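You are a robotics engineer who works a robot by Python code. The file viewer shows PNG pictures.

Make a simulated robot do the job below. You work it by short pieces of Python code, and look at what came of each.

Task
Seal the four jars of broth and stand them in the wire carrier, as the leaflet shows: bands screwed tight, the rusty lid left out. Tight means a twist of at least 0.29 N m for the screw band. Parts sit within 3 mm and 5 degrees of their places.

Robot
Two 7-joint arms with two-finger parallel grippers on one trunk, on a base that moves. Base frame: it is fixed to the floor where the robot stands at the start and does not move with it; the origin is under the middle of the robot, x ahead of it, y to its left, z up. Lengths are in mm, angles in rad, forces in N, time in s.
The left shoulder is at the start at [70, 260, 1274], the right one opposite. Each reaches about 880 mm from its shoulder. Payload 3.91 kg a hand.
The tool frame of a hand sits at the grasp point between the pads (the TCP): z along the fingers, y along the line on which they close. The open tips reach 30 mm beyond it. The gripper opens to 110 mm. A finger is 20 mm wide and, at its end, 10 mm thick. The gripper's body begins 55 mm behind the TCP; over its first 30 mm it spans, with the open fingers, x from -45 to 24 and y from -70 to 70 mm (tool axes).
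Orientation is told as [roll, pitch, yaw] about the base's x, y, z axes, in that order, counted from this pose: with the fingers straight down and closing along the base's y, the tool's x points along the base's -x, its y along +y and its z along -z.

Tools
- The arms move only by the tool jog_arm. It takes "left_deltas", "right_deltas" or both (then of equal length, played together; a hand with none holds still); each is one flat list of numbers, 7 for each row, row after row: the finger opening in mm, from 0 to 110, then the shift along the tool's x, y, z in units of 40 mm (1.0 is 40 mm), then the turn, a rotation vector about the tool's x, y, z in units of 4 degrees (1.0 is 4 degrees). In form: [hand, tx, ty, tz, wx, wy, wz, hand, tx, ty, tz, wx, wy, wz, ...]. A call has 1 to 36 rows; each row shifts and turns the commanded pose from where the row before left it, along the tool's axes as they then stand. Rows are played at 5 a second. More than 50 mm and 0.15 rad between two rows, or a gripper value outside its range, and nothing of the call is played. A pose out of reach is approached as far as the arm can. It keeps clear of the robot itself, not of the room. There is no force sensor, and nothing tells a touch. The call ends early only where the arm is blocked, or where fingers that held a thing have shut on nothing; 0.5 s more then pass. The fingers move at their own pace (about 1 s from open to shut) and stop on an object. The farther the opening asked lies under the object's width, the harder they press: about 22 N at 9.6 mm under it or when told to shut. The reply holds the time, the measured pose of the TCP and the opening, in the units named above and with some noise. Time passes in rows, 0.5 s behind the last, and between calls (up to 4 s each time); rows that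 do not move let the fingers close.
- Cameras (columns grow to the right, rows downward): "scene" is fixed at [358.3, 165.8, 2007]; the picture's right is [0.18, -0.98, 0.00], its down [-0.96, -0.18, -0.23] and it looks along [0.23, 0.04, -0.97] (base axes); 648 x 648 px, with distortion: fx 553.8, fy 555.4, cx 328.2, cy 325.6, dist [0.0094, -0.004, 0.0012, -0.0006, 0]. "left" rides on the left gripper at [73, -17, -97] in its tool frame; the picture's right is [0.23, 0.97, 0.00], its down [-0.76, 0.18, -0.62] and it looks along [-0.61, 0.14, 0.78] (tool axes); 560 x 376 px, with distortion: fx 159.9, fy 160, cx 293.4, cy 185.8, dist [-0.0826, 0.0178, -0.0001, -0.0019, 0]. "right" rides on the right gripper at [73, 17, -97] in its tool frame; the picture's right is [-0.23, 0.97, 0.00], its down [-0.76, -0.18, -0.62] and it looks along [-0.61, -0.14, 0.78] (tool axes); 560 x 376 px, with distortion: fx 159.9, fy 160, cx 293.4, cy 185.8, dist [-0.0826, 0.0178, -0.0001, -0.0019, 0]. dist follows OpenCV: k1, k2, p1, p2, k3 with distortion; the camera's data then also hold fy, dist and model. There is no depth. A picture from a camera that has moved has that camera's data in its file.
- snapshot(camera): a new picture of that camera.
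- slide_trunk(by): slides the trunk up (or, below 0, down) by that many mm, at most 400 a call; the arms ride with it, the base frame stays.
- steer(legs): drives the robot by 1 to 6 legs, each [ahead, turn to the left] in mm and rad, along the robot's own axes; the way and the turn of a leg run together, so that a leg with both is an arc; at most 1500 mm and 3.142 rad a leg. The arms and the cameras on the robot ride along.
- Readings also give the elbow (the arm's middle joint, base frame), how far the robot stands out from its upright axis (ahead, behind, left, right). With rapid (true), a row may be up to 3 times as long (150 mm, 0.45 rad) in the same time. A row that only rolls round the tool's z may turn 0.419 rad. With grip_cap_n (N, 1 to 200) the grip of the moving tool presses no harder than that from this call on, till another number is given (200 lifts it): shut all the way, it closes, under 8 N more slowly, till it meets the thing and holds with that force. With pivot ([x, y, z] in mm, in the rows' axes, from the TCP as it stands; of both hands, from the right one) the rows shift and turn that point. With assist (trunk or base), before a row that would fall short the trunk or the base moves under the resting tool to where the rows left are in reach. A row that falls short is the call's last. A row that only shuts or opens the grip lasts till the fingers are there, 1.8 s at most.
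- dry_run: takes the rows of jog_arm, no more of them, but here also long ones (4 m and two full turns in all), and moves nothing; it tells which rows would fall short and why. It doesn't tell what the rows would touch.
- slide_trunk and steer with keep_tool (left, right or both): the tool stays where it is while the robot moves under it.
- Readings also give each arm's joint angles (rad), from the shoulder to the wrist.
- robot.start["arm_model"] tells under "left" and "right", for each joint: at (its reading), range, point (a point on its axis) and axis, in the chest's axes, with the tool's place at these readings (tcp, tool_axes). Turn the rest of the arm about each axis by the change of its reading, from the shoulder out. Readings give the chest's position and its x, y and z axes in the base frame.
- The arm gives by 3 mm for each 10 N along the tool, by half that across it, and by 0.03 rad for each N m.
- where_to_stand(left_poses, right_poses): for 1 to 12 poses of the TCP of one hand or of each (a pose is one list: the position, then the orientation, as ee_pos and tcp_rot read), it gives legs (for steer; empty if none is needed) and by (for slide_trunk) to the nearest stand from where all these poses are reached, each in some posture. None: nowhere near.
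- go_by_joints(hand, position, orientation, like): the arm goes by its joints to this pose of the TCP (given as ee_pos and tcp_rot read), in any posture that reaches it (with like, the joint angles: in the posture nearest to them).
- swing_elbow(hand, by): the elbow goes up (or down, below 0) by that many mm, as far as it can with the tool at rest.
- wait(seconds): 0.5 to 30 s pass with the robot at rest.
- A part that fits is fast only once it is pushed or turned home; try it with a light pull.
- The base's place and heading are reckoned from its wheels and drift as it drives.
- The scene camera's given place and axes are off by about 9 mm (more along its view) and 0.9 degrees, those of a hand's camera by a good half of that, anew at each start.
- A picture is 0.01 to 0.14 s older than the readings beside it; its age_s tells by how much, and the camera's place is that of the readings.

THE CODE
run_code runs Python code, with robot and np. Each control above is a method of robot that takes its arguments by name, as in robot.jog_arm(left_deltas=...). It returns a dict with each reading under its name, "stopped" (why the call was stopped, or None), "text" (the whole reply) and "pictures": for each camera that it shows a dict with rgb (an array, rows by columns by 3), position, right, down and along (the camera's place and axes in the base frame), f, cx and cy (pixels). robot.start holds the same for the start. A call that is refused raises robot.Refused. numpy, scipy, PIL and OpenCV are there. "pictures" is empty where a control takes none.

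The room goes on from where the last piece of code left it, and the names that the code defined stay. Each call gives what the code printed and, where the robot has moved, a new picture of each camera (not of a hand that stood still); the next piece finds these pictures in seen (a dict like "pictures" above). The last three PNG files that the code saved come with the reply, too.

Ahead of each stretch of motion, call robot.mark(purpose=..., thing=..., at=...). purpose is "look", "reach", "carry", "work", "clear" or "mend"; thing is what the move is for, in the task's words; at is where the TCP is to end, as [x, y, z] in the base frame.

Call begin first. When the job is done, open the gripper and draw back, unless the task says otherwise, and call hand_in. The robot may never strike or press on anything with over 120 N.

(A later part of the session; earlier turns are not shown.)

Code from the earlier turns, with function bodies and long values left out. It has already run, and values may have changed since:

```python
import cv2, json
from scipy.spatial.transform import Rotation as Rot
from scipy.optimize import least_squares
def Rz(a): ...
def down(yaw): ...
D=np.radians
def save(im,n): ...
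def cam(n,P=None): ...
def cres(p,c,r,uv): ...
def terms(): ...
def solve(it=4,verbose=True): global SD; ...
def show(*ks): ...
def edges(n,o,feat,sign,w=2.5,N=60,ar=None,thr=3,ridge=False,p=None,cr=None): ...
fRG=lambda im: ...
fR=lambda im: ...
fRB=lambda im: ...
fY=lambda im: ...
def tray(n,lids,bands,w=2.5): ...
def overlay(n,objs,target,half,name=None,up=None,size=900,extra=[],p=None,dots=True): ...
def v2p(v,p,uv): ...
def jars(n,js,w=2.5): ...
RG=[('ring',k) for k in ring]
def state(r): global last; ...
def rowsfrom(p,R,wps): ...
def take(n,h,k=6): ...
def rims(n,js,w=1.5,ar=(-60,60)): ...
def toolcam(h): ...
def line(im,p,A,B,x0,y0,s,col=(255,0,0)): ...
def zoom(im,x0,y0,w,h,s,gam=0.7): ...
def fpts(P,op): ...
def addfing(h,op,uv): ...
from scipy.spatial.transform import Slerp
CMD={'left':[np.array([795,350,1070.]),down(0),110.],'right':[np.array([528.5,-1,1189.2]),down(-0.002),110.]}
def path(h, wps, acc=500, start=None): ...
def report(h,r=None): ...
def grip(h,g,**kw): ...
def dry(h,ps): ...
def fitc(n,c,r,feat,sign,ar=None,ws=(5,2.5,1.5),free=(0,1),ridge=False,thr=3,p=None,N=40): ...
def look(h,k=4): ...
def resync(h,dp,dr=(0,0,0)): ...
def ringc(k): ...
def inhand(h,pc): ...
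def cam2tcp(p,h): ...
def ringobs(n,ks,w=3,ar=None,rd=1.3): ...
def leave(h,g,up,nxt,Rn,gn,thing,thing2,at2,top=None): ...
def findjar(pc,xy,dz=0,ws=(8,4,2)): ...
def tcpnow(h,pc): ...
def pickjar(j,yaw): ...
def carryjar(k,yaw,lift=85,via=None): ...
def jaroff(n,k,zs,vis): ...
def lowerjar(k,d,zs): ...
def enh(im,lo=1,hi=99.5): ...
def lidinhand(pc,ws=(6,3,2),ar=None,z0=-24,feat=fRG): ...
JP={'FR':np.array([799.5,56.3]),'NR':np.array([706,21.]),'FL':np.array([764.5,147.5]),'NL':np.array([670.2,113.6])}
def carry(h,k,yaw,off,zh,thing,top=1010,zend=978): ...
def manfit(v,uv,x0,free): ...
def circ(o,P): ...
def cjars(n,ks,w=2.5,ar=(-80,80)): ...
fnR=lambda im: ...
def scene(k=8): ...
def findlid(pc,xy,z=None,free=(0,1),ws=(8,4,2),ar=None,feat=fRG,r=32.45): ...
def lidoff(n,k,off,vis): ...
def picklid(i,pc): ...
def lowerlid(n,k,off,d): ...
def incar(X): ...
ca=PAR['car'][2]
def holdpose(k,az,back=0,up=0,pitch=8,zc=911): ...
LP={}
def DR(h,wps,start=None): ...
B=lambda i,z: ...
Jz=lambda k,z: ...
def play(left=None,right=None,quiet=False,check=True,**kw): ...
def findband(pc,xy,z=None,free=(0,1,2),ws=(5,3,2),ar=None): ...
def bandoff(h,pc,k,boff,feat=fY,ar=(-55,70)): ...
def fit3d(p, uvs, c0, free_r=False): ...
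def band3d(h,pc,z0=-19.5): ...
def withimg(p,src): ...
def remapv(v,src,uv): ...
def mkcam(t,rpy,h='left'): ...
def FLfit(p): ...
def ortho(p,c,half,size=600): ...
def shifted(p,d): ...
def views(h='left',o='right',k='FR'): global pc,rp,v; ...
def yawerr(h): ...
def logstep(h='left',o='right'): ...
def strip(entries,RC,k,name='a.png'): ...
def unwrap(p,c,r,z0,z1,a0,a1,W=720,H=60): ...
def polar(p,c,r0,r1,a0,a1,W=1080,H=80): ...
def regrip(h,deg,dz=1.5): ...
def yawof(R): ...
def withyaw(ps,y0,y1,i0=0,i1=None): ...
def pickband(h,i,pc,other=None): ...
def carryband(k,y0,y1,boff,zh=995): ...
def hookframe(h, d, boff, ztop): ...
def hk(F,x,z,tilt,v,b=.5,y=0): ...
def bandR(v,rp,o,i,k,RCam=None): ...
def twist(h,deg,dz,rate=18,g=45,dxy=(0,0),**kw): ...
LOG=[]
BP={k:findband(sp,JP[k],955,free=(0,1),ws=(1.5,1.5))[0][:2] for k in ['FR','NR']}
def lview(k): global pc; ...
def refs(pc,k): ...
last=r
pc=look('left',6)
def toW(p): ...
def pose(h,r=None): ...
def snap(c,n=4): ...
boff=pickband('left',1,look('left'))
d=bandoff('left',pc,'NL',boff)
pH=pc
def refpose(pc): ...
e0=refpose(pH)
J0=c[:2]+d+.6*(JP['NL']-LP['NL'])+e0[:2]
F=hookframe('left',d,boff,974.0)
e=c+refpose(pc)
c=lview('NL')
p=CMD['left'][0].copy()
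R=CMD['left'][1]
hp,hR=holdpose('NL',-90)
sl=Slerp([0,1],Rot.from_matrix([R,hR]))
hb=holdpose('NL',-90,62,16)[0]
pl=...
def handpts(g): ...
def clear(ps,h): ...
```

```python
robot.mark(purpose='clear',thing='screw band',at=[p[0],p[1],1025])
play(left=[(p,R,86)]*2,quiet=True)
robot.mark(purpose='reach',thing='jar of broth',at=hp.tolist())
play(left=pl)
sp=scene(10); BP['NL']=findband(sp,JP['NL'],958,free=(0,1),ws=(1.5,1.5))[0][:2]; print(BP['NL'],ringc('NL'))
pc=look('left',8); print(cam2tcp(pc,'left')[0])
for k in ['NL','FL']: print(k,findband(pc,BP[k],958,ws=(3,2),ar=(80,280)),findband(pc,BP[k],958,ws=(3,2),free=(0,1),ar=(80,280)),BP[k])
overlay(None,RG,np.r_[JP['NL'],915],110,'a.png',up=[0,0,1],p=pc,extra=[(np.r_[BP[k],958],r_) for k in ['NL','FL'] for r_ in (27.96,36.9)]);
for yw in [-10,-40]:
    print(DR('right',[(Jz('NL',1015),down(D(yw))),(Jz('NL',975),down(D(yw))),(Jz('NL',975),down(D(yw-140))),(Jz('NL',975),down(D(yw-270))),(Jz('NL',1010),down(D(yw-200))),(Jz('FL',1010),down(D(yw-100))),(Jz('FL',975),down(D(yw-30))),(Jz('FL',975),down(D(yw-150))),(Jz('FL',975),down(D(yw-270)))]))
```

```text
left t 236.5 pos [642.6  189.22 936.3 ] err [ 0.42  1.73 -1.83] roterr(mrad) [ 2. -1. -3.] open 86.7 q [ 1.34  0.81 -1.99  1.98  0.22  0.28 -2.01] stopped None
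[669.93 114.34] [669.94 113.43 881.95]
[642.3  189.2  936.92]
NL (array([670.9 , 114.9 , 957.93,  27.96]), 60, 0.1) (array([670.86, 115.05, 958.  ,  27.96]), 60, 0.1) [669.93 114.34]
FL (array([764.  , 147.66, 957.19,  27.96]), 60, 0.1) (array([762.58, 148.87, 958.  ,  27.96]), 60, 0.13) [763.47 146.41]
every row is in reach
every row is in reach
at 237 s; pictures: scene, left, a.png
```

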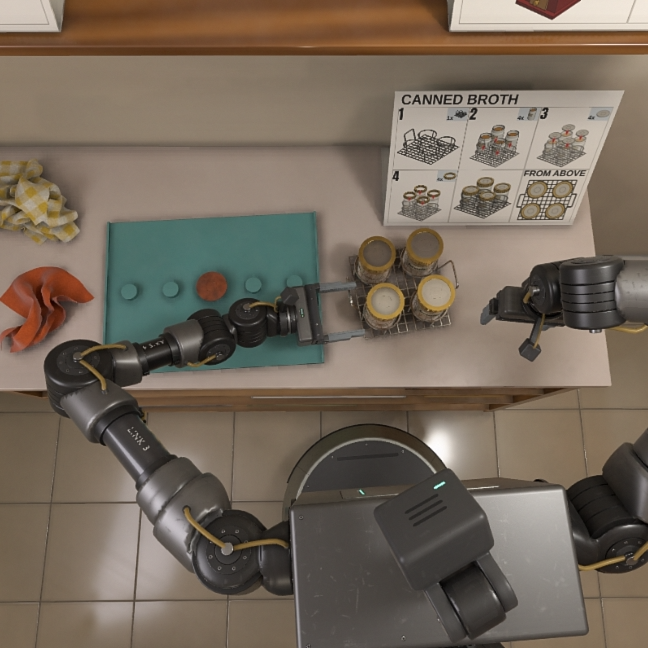

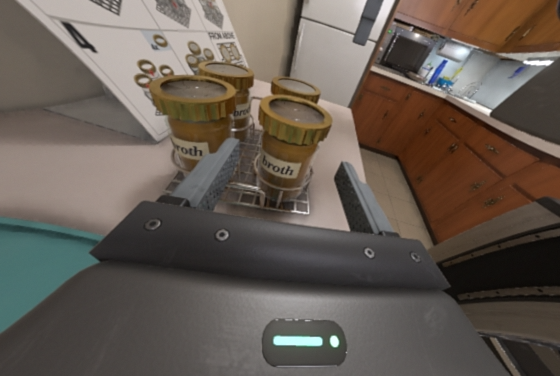

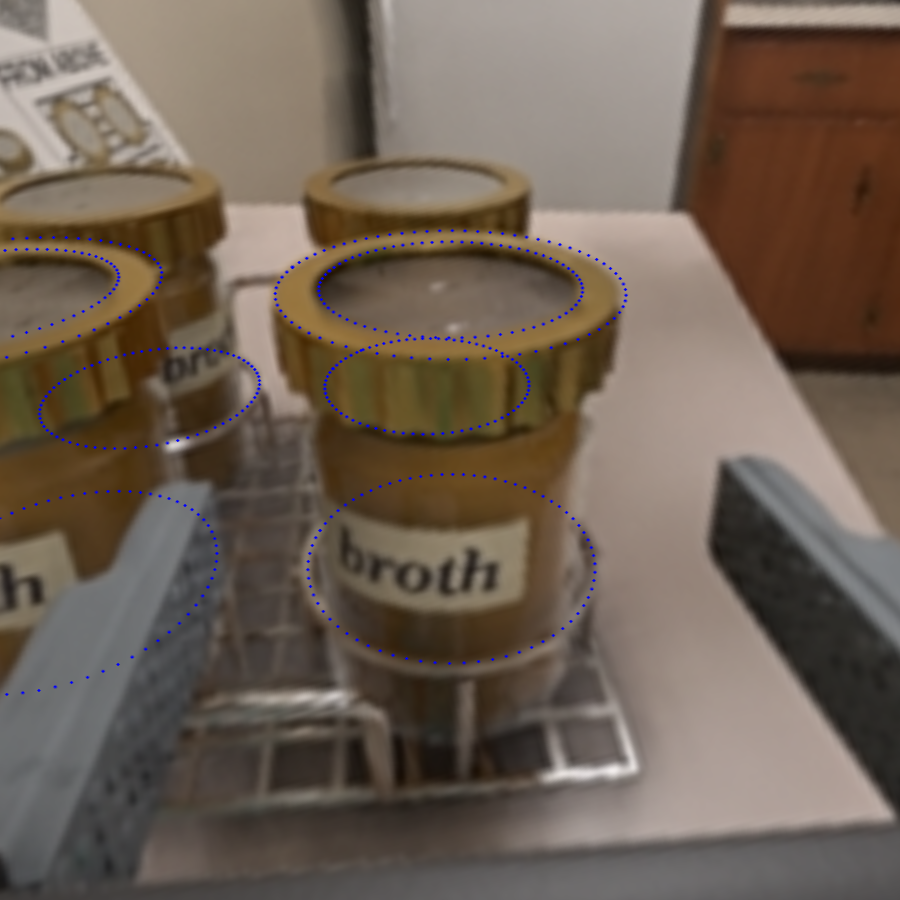

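```python
JP['NL']=BP['NL'].copy(); LO=np.array([.7,-1.1,1.5])
hp,hR=holdpose('NL',-90); hp=hp+LO
pl=path('left',[dict(p=holdpose('NL',-90,25,4)[0]+LO,v=70,b=12),dict(p=hp,v=45)])
T=Jz('NL',1000)+[1.5,-2.5,0]
pr=path('right',[dict(p=T+[0,0,25],R=down(D(-10)),g=88,v=200,b=22),dict(p=T,v=80)],acc=400)
robot.mark(purpose='reach',thing='screw band',at=[T[0],T[1],976])
play(left=pl,right=pr)
def holdcheck(k):
    pc=look('left',6); t,R=cam2tcp(pc,'left'); a=findband(pc,BP[k],958,ws=(4,3,2),ar=(80,280)); e=R.T@(a[0][:3]-t); print('left sees band',a,'in tool',e,'along',(a[0][:3]-t)@Rz(ca)@[0,-1,0]); return e
def topcheck(k):
    rp=look('right',6); t,R=cam2tcp(rp,'right'); a=findband(rp,BP[k],958,ws=(5,3,2),ar=(75,285)); print('right sees band',a,'from tcp',a[0][:3]-t); return a[0][:3]-t
eL=holdcheck('NL'); eR=topcheck('NL')
```

```text
left t 239.1 pos [663.9 131.9 914.3] err [-0.4   2.   -0.71] roterr(mrad) [ 1. -0. -3.] open 86.7 q [ 1.28  0.64 -1.98  1.89  0.25  0.19 -2.01] stopped None
right t 239.1 pos [671.61 114.46 998.5 ] err [ 0.17  2.62 -1.5 ] roterr(mrad) [-3.  5. -4.] open 87.7 q [ 2.03  0.01 -1.92  1.74 -1.16  0.41 -2.54] stopped None
left sees band (array([670.01, 115.3 , 958.67,  27.96]), 39, 0.02) in tool [46.42  0.81 11.01] along 17.46635597663748
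right sees band (array([668.77, 115.9 , 959.42,  27.96]), 60, 0.1) from tcp [ -2.86   0.38 -38.68]
at 239 s; pictures: scene, right, left
```

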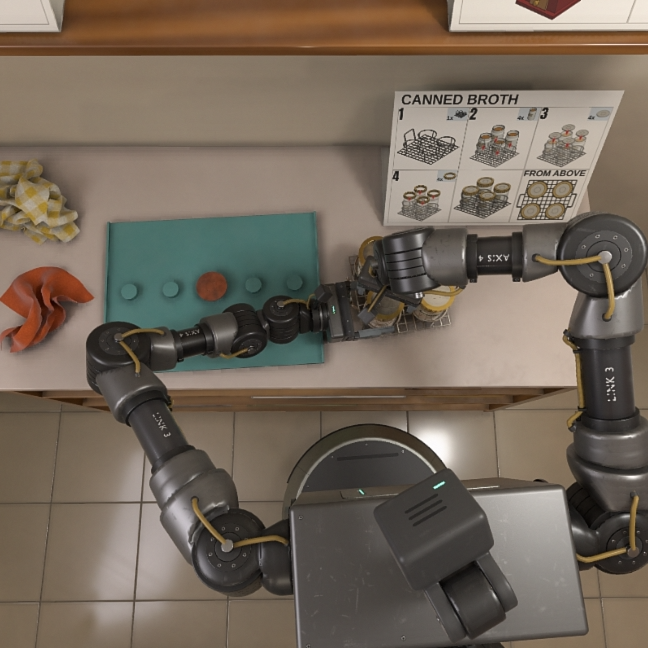

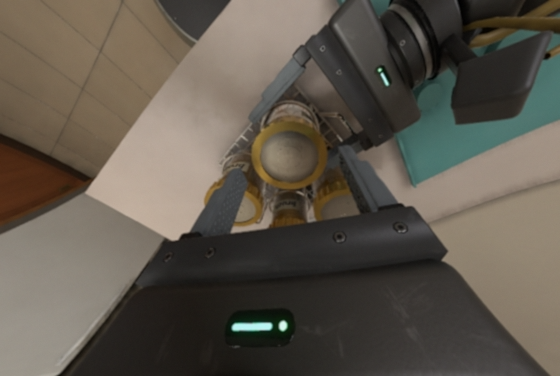

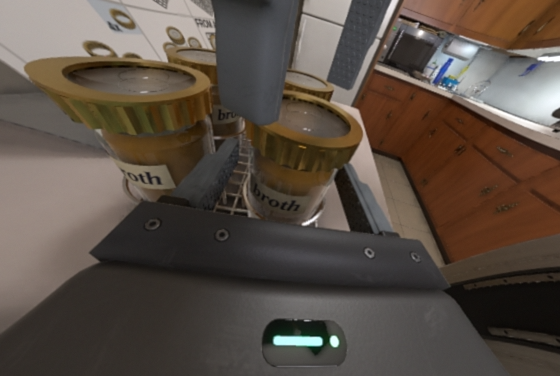

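```python
def engage(k,eL,eR):
    hp,hR,_=CMD['left']; hp=hp+hR[:,1]*eL[1]
    T=CMD['right'][0]+eR+[0,0,17.5]
    play(left=[(hp,hR,g) for g in [82,77,73,69,65,58,45]],right=path('right',[dict(p=T+[0,0,14],v=30,b=4),dict(p=T,g=86,v=30)]))
    e=topcheck(k); assert np.abs(e[:2]).max()<3.5 and abs(e[2]+17.5)<3
    T=T+[.8*e[0],.8*e[1],0]; R=CMD['right'][1]
    play(right=[(T,R,82)]+[(T,R,45)]*3); topcheck(k)
engage('NL',eL,eR)
print([l for l in last['text'].split('\n') if 'allow' in l])
LOG2=LOG; LOG=[]; TW=0; logstep('right','left'); LC=LOG[0][2]
robot.mark(purpose='work',thing='screw band',at=(CMD['right'][0]-[0,0,2.5]).tolist())
for step in [180,30,16,16,16,16]:
    twist('right',step,-step/360*4 if step>20 else 0,quiet=True); TW+=step
    lag=logstep('right','left')
    if lag>14: break
report('left'); report('right')
strip([LOG[0]]+LOG[-3:],LC,'NL')
```

```text
left t 241.0 pos [663.2  131.11 913.1 ] err [-0.35  1.49 -1.91] roterr(mrad) [ 2.  0. -4.] open 67.6 q [ 1.28  0.64 -1.97  1.9   0.25  0.19 -2.02] stopped None
right t 241.0 pos [670.81 114.26 977.8 ] err [ 2.23  2.04 -1.02] roterr(mrad) [-3.  5. -4.] open 84.8 q [ 1.99  0.01 -1.93  1.75 -1.15  0.36 -2.53] stopped None
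right sees band (array([669.28, 115.53, 959.15,  27.96]), 60, 0.1) from tcp [ -1.21   1.12 -19.03]
right t 242.1 pos [667.51 115.58 976.8 ] err [-0.09  2.46 -2.02] roterr(mrad) [-6.  3. -4.] open 72.4 q [ 1.99  0.   -1.93  1.74 -1.15  0.36 -2.53] stopped None
right sees band (array([668.52, 113.95, 959.09,  27.96]), 60, 0.11) from tcp [  0.03   0.12 -19.1 ]
["right joints allow a turn about the tool's z of: [5.585, -0.524]"]
turned 0 lag (np.float64(-3.8), np.float64(-2.9)) holder (np.float64(-1.5), np.float64(-2.5)) open 72.4 zerr -2.0 q7 -2.529
turned 180 lag (np.float64(-3.4), np.float64(-0.2)) holder (np.float64(-9.8), np.float64(-9.8)) open 72.4 zerr -0.9 q7 0.599
turned 210 lag (np.float64(-1.8), np.float64(0.6)) holder (np.float64(-8.5), np.float64(-7.8)) open 72.4 zerr -0.9 q7 1.119
turned 226 lag (np.float64(-5.5), np.float64(-3.3)) holder (np.float64(-5.5), np.float64(-6.9)) open 72.4 zerr -1.1 q7 1.391
turned 242 lag (np.float64(-5.2), np.float64(-3.6)) holder (np.float64(-5.4), np.float64(-7.0)) open 72.4 zerr -1.4 q7 1.684
turned 258 lag (np.float64(3.0), np.float64(4.3)) holder (np.float64(-11.7), np.float64(-15.3)) open 72.4 zerr -2.7 q7 1.943
turned 274 lag (np.float64(22.2), np.float64(23.7)) holder (np.float64(-33.7), np.float64(-32.1)) open 72.0 zerr -1.3 q7 2.217
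left t 249.2 pos [661.   131.22 914.  ] err [-2.55  1.6  -1.01] roterr(mrad) [  1.  -4. -34.] open 67.6 q [ 1.28  0.64 -1.98  1.89  0.24  0.23 -2.02] stopped None
right t 249.2 pos [667.42 116.58 975.2 ] err [-0.19  3.46 -1.29] roterr(mrad) [-1. -6. 22.] open 72.0 q [ 1.95  0.01 -1.88  1.74 -1.21  0.32  2.22] stopped None
at 249 s; pictures: scene, right, left, a.png
```

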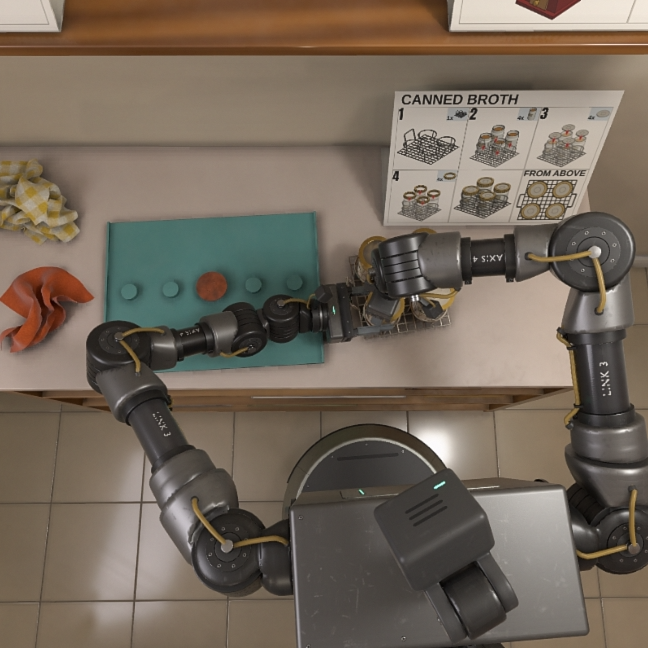

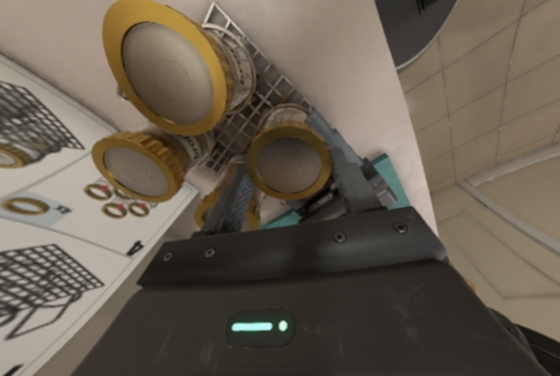

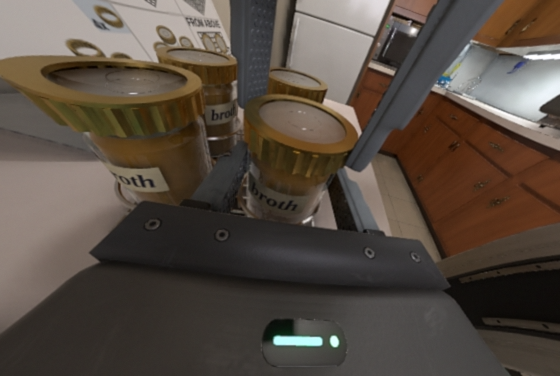

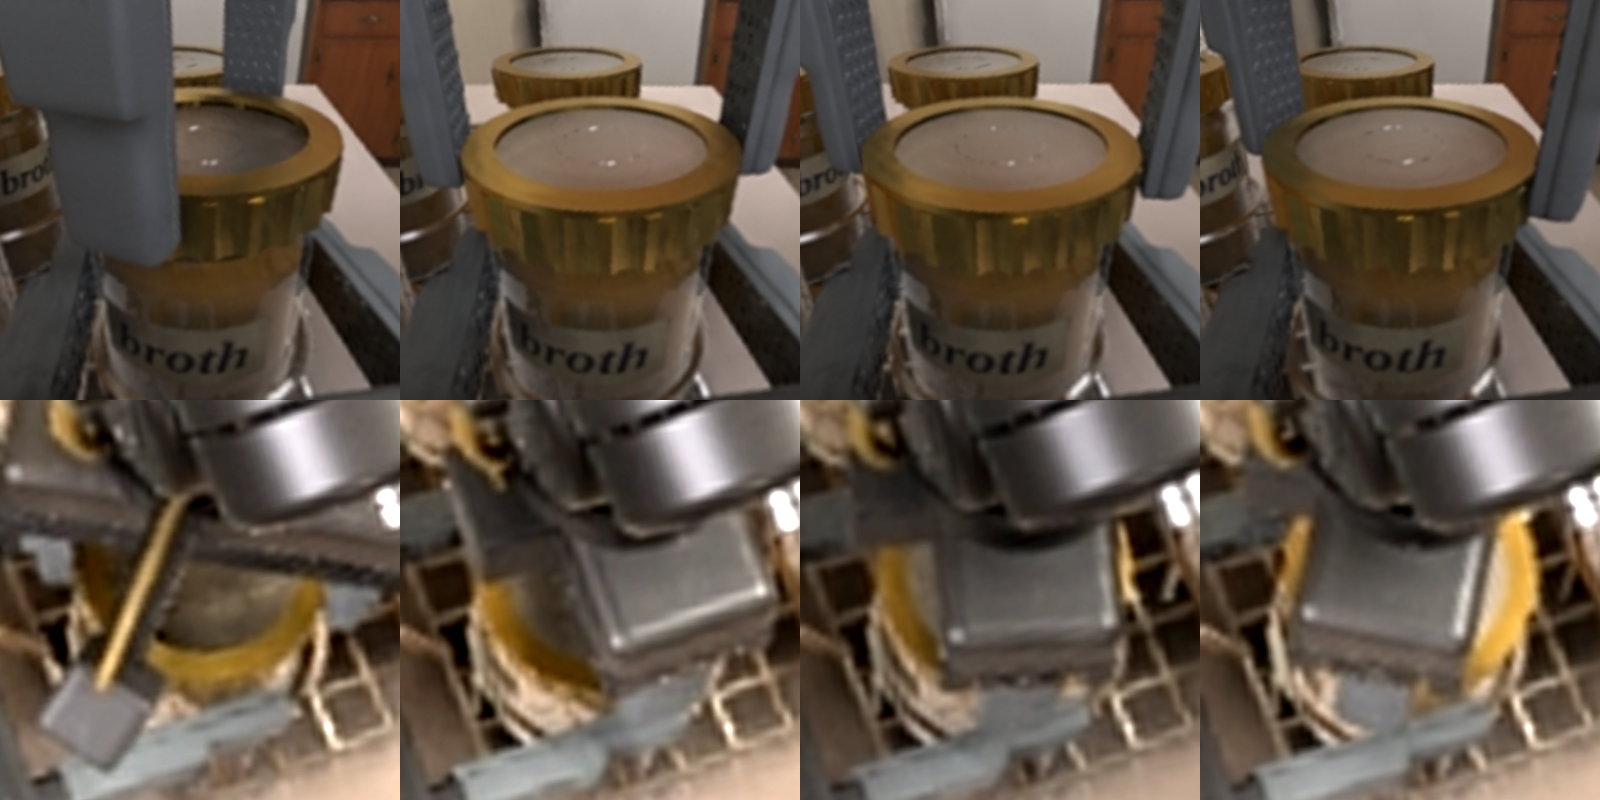

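```python
p,R,_=CMD['right']; p=p.copy(); y0=yawof(R)-360; print(y0)
JP['FL']=BP['FL'].copy(); LO=np.array([.2,-1.4,1.5])
robot.mark(purpose='clear',thing='screw band',at=[p[0],p[1],1005])
play(right=[(p,R,86)]*3,left=[tuple(CMD['left'][:2])+(g,) for g in (45,45,86)],quiet=True)
T=Jz('FL',998)+[-2,-1.5,0]
pr=[(p,down(D(y0+a)),86) for a in (12,33,54,75,92)]
for v_ in range(100,20,-2):
    q_=path('right',[dict(p=[p[0],p[1],1008],g=86,v=v_,b=10),dict(p=T+[0,0,10],v=v_,b=8),dict(p=T,v=v_)],acc=300)
    if len(q_)>=17: break
pr+=withyaw(q_,y0+92,y0+92+135)
pl=path('left',[dict(p=holdpose('NL',-90,64,12)[0]+LO,g=86,v=100,b=10),dict(p=holdpose('FL',-90,64,12)[0]+LO,v=110,b=10),dict(p=holdpose('FL',-90,25,4)[0]+LO,v=70,b=12),dict(p=holdpose('FL',-90)[0]+LO,v=45)],acc=300)
print(clear(pl,'left'),clear(pr,'right'))
robot.mark(purpose='reach',thing='screw band',at=[T[0],T[1],976])
play(left=pl,right=pr)
eL=holdcheck('FL'); eR=topcheck('FL'); print([l for l in last['text'].split('\n') if 'allow' in l])
sp=scene(10); print('NL',findband(sp,JP['NL'],955,free=(0,1),ws=(1.5,1.5)),ringc('NL'))
overlay(None,RG,[740,80,920],130,'b.png',p=sp,extra=[(np.r_[ringc(k)[:2],955],28) for k in JP],size=800);
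```

```text
-284.0
rows 17 deg/row 8.4375
[(8, 880), (9, 886), (14, 892), (24, 898), (16, 899), (10, 899), (10, 899), (18, 899), (23, 898), (16, 893), (13, 889), (9, 885), (9, 882), (9, 880), (7, 878)] [(4, 946), (4, 946), (4, 946), (4, 946), (4, 946), (5, 952), (5, 960), (12, 969), (18, 975), (20, 978), (20, 978), (20, 978), (20, 978), (20, 978), (20, 978), (20, 978), (20, 978), (20, 978), (20, 978), (19, 977), (15, 973), (11, 968)]
left t 255.5 pos [755.56 162.22 913.5 ] err [-1.77  0.55 -1.51] roterr(mrad) [ 2.  3. -0.] open 85.7 q [ 1.29  0.54 -1.91  1.54  0.22  0.44 -1.89] stopped None
right t 255.5 pos [760.79 148.79 996.  ] err [-0.67  3.88 -2.  ] roterr(mrad) [-1. -2.  1.] open 85.8 q [ 2.07 -0.15 -2.24  1.32 -0.95  0.65 -1.94] stopped None
left sees band (array([765.63, 147.78, 957.93,  27.96]), 60, 0.1) in tool [46.21 -2.74  9.69] along 16.118076045957803
right sees band (array([763.74, 148.49, 958.37,  27.96]), 60, 0.2) from tcp [  1.89   1.14 -37.65]
["left joints allow a turn about the tool's z of: [1.396, -5.585]", "right joints allow a turn about the tool's z of: [5.236, -1.222]"]
NL (array([669.49, 114.32, 955.  ,  27.96]), 60, 0.2) [669.94 113.43 881.95]
at 256 s; pictures: scene, right, left, b.png
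```

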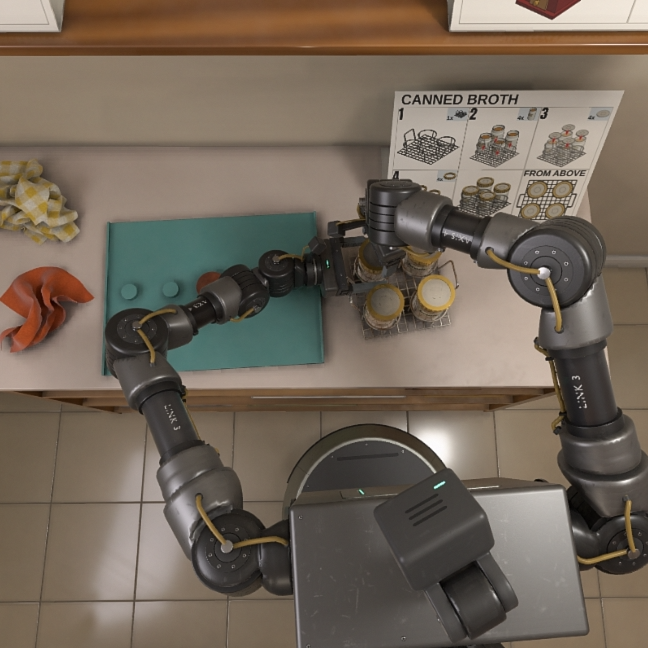

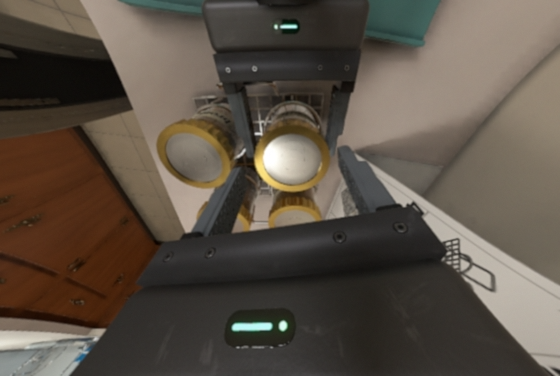

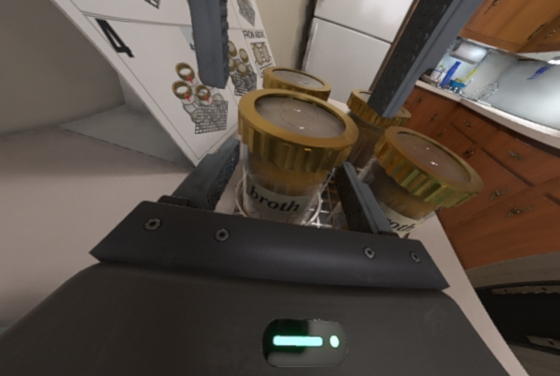

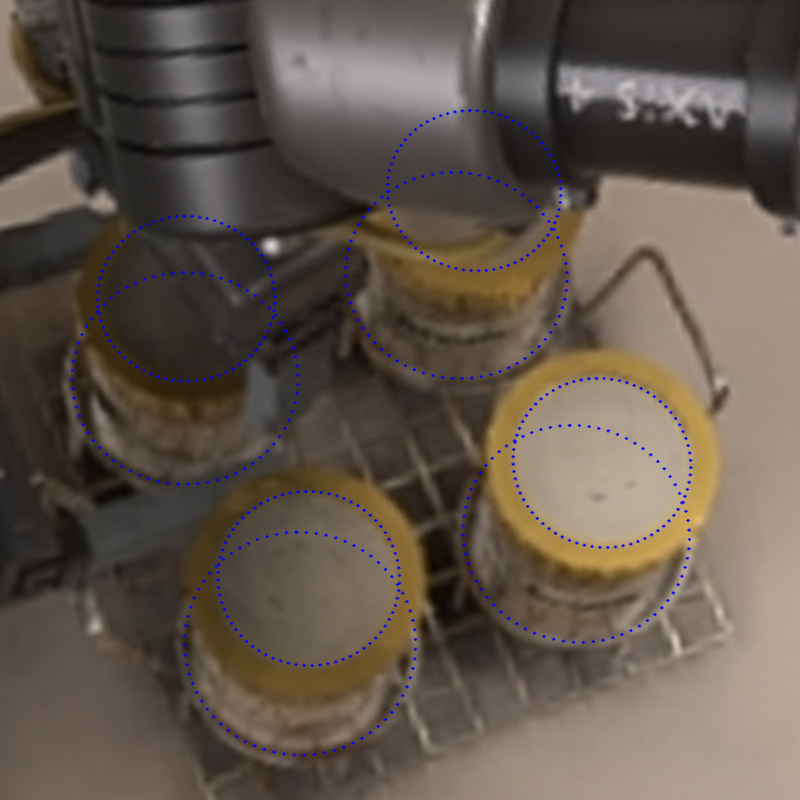

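```python
def oview(p,c,half=48,size=480,rs=(37.8,),extra=[]):
    im=enh(ortho(p,c,half,size),1,99); s=size/2/half
    for r_ in rs:
        for a in np.linspace(0,2*np.pi,48,endpoint=False): cv2.circle(im,(int(((size-1)/2+r_*s*np.cos(a))*16),int(((size-1)/2+r_*s*np.sin(a))*16)),16,(0,0,255),-1,cv2.LINE_AA,4)
    return im
show('car','carg')
rp=look('right',12)
save(np.vstack([np.hstack([oview(cam('L6'),ringc('FL')),oview(cam('L5'),ringc('NR')),oview(cam('L2'),ringc('FL'))]),np.hstack([oview(cam('L9'),ringc('NL')),oview(cam('L9'),ringc('FL')),oview(cam('L2'),ringc('FR'))])]),'a.png')
save(np.vstack([np.hstack([oview(cam('S0'),ringc(k),size=400) for k in ['FL','FR','NL','NR']]),np.hstack([oview(sp,ringc(k),size=400) for k in ['FL','FR','NL','NR']])]),'b.png')
save(np.hstack([oview(rp,ringc('FL'),size=600),oview(rp,np.r_[ringc('FL')[:2],957.5],size=600,rs=(27.96,36.9))]),'c.png')
```

```text
car [734.32  84.54 363.55] +- [0.41 0.24 1.25]
carg [ 49.9  881.95  37.88] +- [0.08 0.93 0.07]
at 256 s; pictures: a.png, b.png, c.png
```

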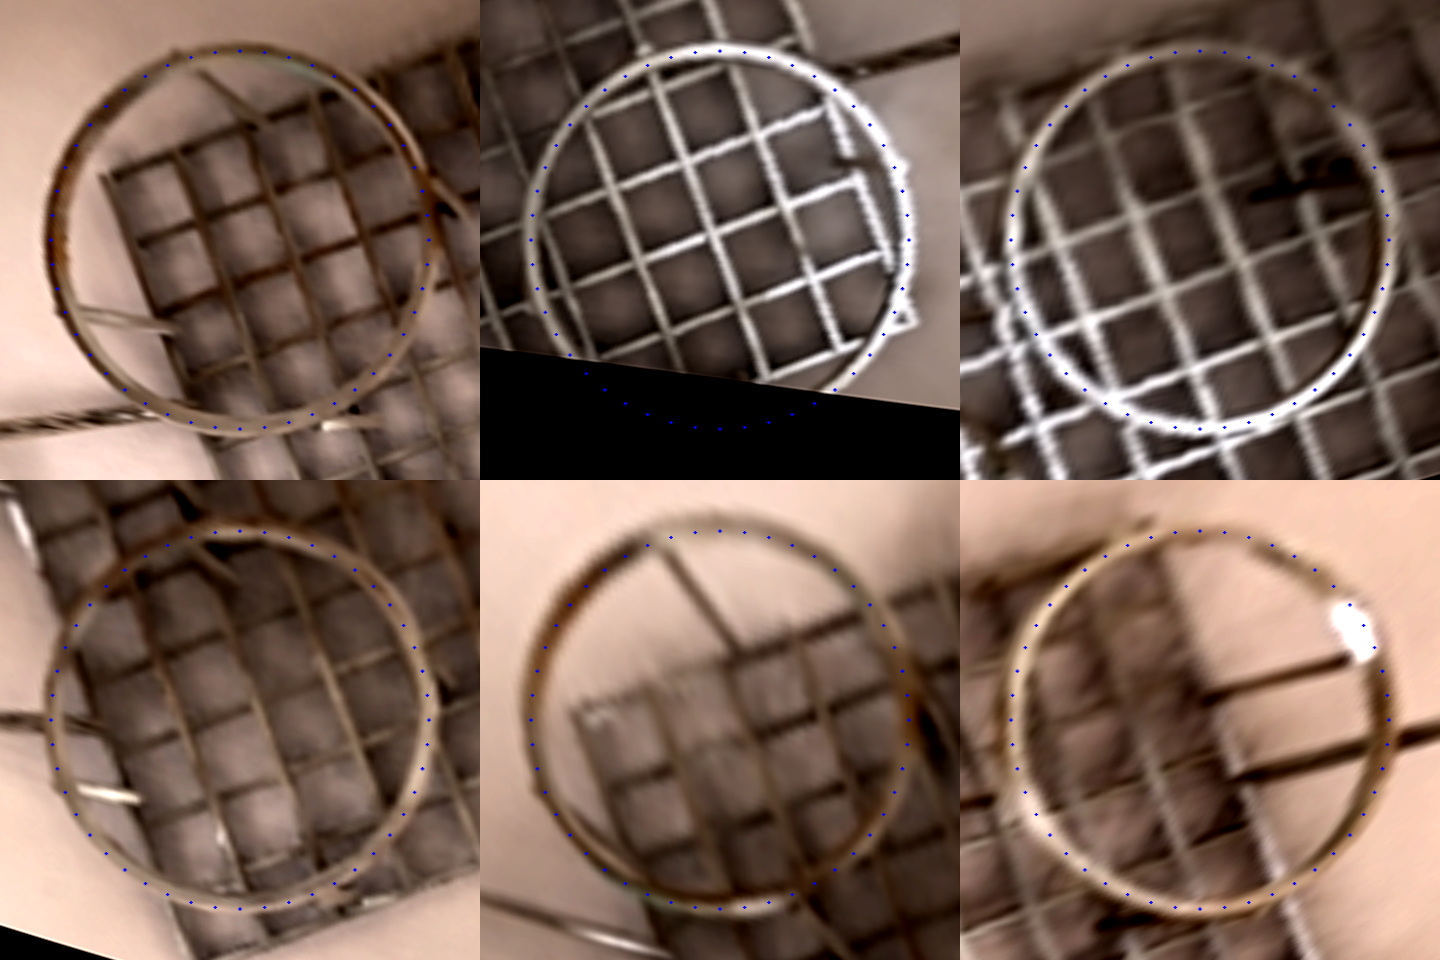

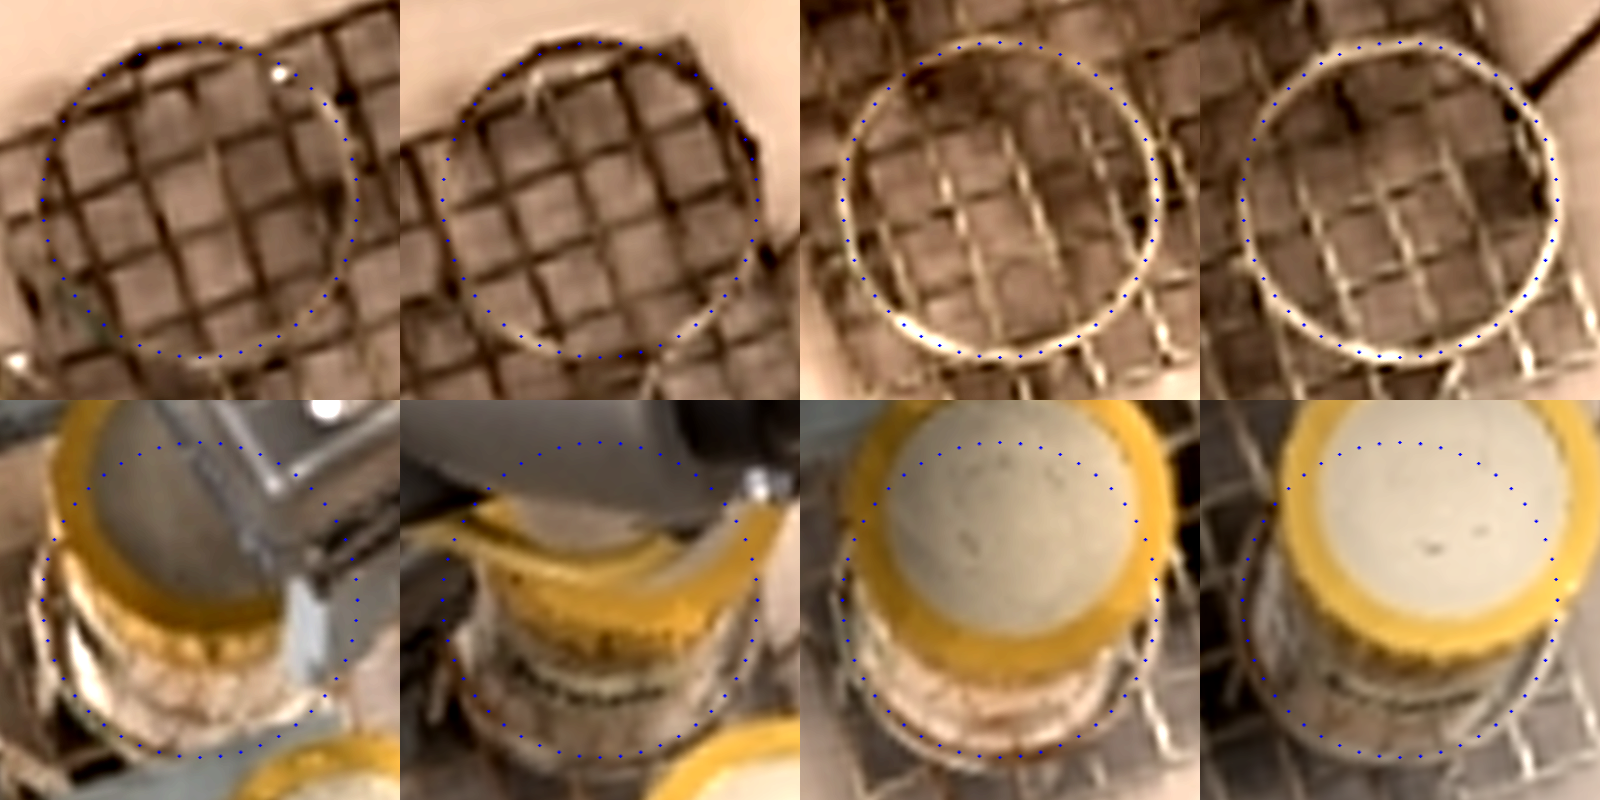

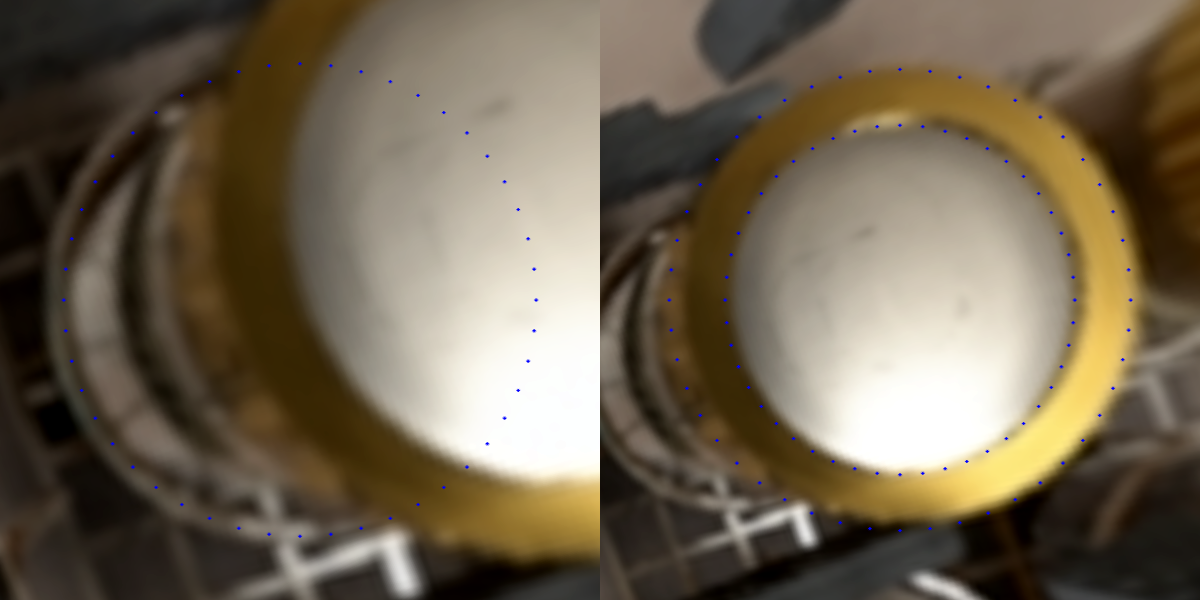

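```python
hp,hR,_=CMD['left']; hp=hp+hR[:,1]*eL[1]*.85
sh=np.r_[ringc('FL')[:2]-BP['FL'],0]
robot.mark(purpose='work',thing='jar of broth',at=(hp+sh).tolist())
pl=[(hp,hR,g) for g in [84,79,74,70,65,58,45]]
pl+=path('left',[dict(p=hp+[0,0,2.5],g=45,v=10,b=1),dict(p=hp+sh+[0,0,2.5],v=10,b=1),dict(p=hp+sh,v=10)],start=(hp,hR,45))
play(left=pl)
eL=holdcheck('FL'); eR2=topcheck('FL'); print('moved',eR2-eR,'wanted',sh)
rp2=withimg(rp,look('right',12))
save(np.hstack([oview(rp2,ringc('FL'),size=600),oview(rp2,np.r_[ringc('FL')[:2],957.5],size=600,rs=(27.96,36.9))]),'c.png')
```

```text
left t 258.2 pos [759.18 166.2  912.7 ] err [-0.07  1.19 -2.31] roterr(mrad) [ 3.  5. -2.] open 66.9 q [ 1.3   0.55 -1.91  1.52  0.22  0.46 -1.88] stopped None
left sees band (array([764.92, 150.85, 958.52,  27.96]), 60, 0.1) in tool [46.47 -0.16 10.31] along 16.857858428395588
right sees band (array([764.86, 151.44, 958.73,  27.96]), 60, 0.2) from tcp [  3.02   3.84 -37.49]
moved [1.13 2.69 0.16] wanted [-0.25  2.52  0.  ]
at 258 s; pictures: scene, left, c.png
```

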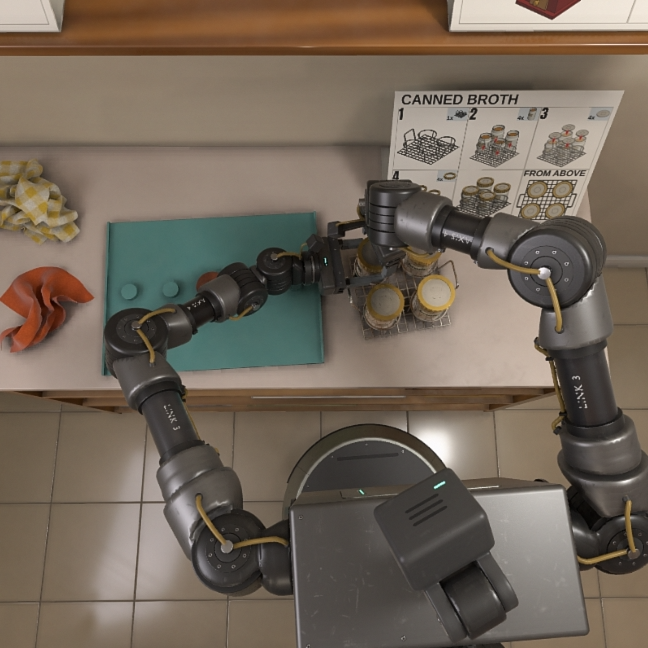

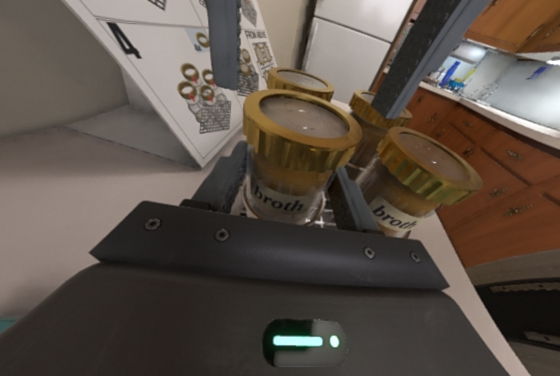

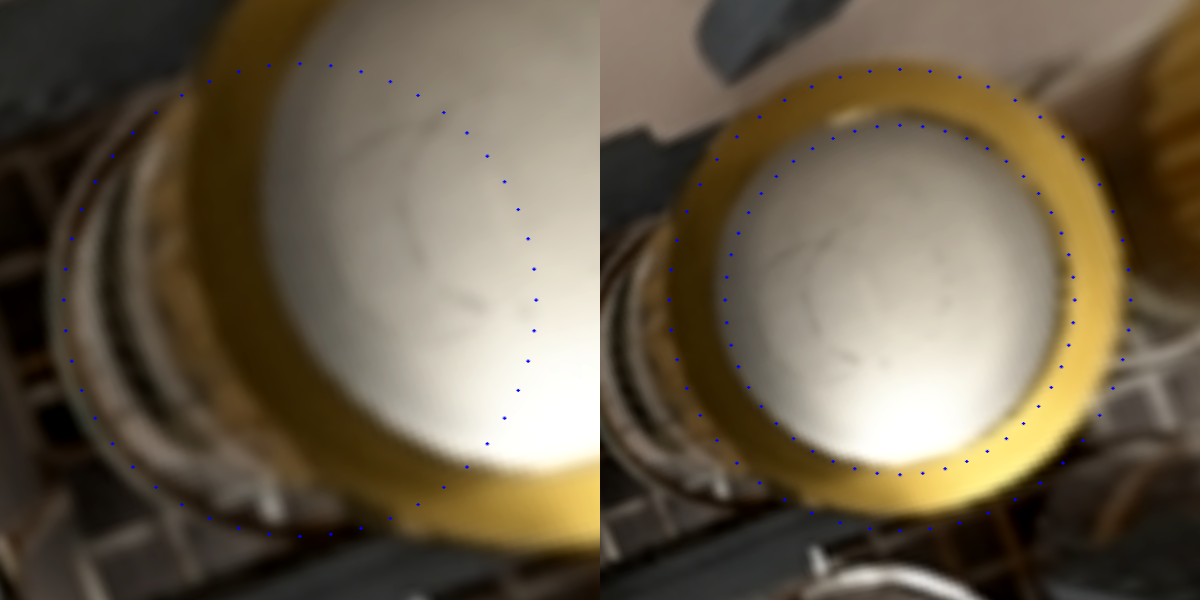

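```python
BP['FL']=ringc('FL')[:2].copy(); JP['FL']=BP['FL'].copy()
hp,hR,_=CMD['left']; T=CMD['right'][0]+eR2+[-1,0,17.5]
play(left=[(hp+[-.5,0,0],hR,45),(hp+[-1,0,0],hR,45)],right=path('right',[dict(p=T+[0,0,14],v=30,b=4),dict(p=T,g=86,v=30)]))
e=topcheck('FL'); assert np.abs(e[:2]).max()<3.5 and abs(e[2]+17.5)<3
T=T+[.8*e[0],.8*e[1],0]; R=CMD['right'][1]
play(right=[(T,R,82)]+[(T,R,45)]*3); topcheck('FL')
LOG3=LOG; LOG=[]; TW=0; logstep('right','left'); LC=LOG[0][2]
robot.mark(purpose='work',thing='screw band',at=(CMD['right'][0]-[0,0,2.5]).tolist())
for step in [195,16,16,16,16,14]:
    twist('right',step,-step/360*4 if step>20 else 0,quiet=True); TW+=step
    lag=logstep('right','left')
    if lag>16: break
report('left'); report('right')
strip([LOG[0]]+LOG[-3:],LC,'FL')
```

```text
left t 260.1 pos [757.58 166.41 912.1 ] err [-0.67  1.4  -2.91] roterr(mrad) [ 4.  4. -1.] open 66.9 q [ 1.3   0.55 -1.91  1.53  0.22  0.45 -1.88] stopped None
right t 260.1 pos [763.01 151.68 976.5 ] err [-0.48  2.93 -1.51] roterr(mrad) [-1. -2.  1.] open 85.8 q [ 2.01 -0.15 -2.2   1.29 -1.01  0.6  -1.98] stopped None
right sees band (array([763.44, 151.74, 961.  ,  27.96]), 60, 0.21) from tcp [ -0.51   0.94 -17.26]
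right t 261.5 pos [763.91 152.47 975.6 ] err [ 0.83  2.98 -2.41] roterr(mrad) [-2. -0. -1.] open 72.1 q [ 2.01 -0.15 -2.2   1.28 -1.    0.6  -1.98] stopped None
right sees band (array([763.58, 151.79, 958.95,  27.96]), 60, 0.18) from tcp [ -0.27   0.69 -17.36]
turned 0 lag (np.float64(-1.5), np.float64(-0.9)) holder (np.float64(-1.2), np.float64(-3.1)) open 72.1 zerr -2.4 q7 -1.981
turned 195 lag (np.float64(7.7), np.float64(8.6)) holder (np.float64(-6.5), np.float64(-9.4)) open 71.4 zerr -1.8 q7 1.285
turned 211 lag (np.float64(16.0), np.float64(16.6)) holder (np.float64(-19.3), np.float64(-18.4)) open 72.7 zerr -1.3 q7 1.55
left t 265.5 pos [758.48 166.4  913.4 ] err [ 0.23  1.39 -1.61] roterr(mrad) [  8.   4. -19.] open 66.9 q [ 1.3   0.55 -1.91  1.52  0.21  0.47 -1.88] stopped None
right t 265.5 pos [764.11 152.47 974.5 ] err [ 1.03  2.98 -1.34] roterr(mrad) [-1. -0. 16.] open 72.7 q [ 1.91 -0.11 -2.    1.22 -1.25  0.47  1.55] stopped None
at 265 s; pictures: scene, right, a.png
```

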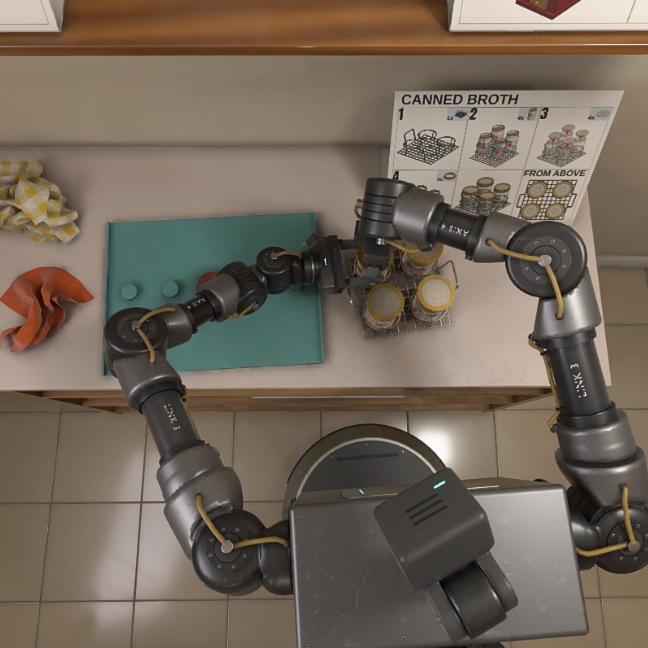

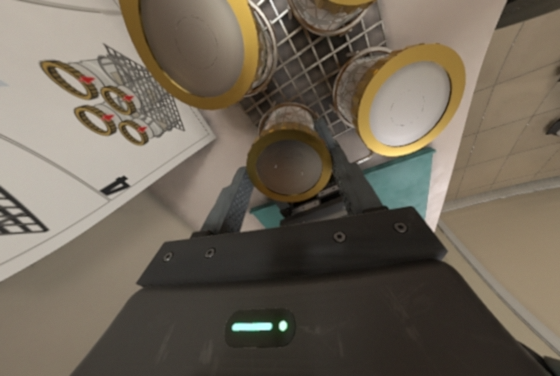

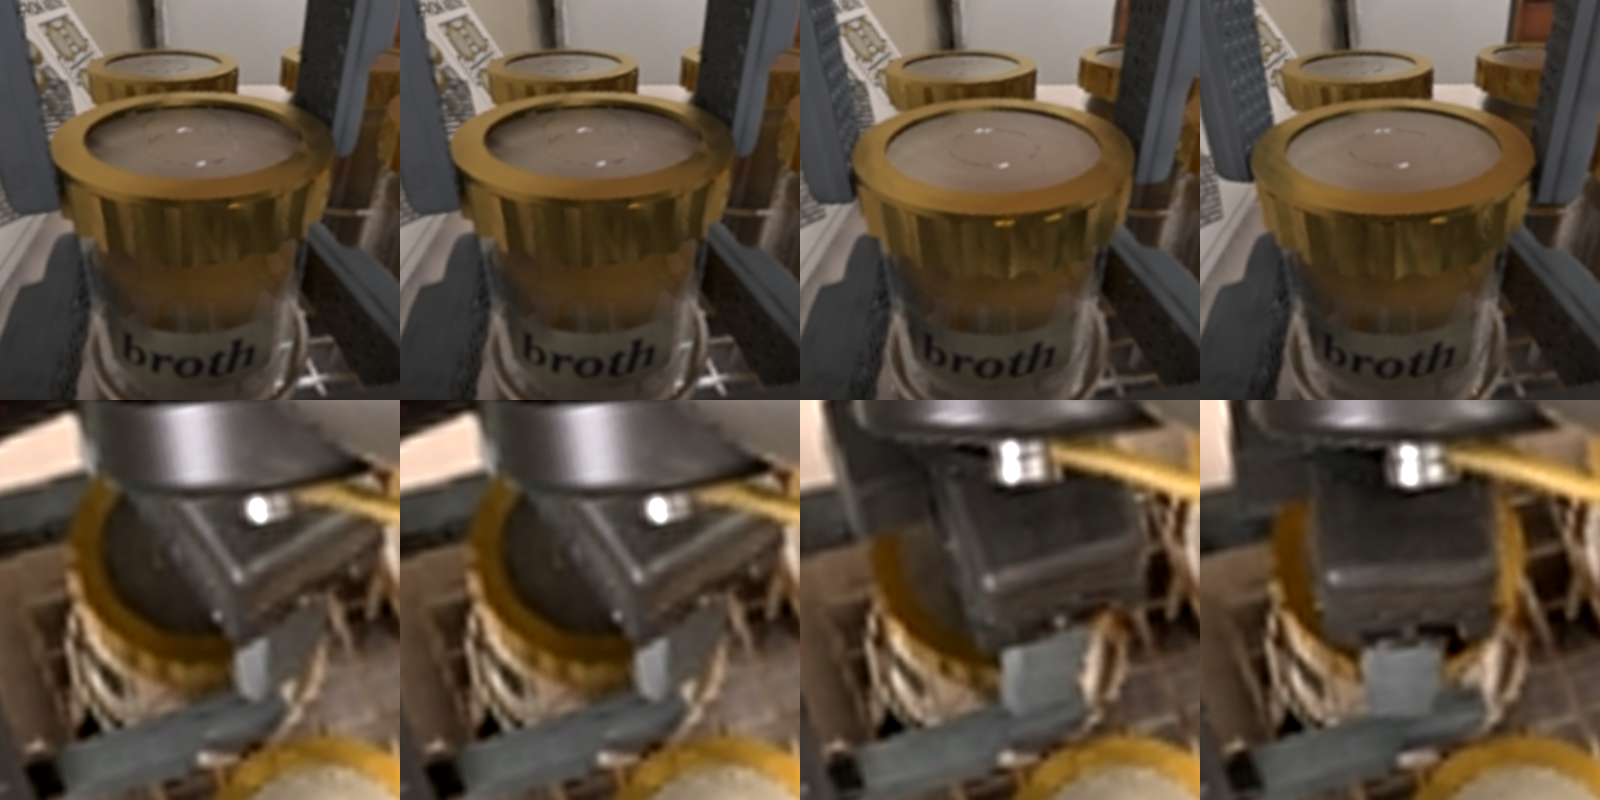

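```python
twist('right',8,0,quiet=True); TW+=8; logstep('right','left')
save(np.vstack([unwrap(withimg(LC,e[2]),[765,150.5],37.3,960,936,30,190,960,120) for e in LOG[-3:]]),'b.png')
rp=look('right',10); t,R=cam2tcp(rp,'right')
for k in ['FL','NL','FR']: print(k,findband(rp,BP[k]+[0,2],956,ws=(4,3,2),ar=(75,285)),ringc(k))
```

```text
turned 219 lag (np.float64(8.6), np.float64(9.6)) holder (np.float64(-7.6), np.float64(-8.1)) open 72.3 zerr -0.7 q7 1.695
FL (array([762.99, 149.28, 956.48,  27.96]), 60, 0.11) [763.22 148.92 881.95]
NL (array([670.9 , 114.66, 955.27,  27.96]), 60, 0.1) [669.94 113.43 881.95]
FR (array([798.74,  55.83, 955.69,  27.96]), 46, 0.09) [798.71  55.64 881.95]
at 266 s; pictures: scene, right, b.png
```

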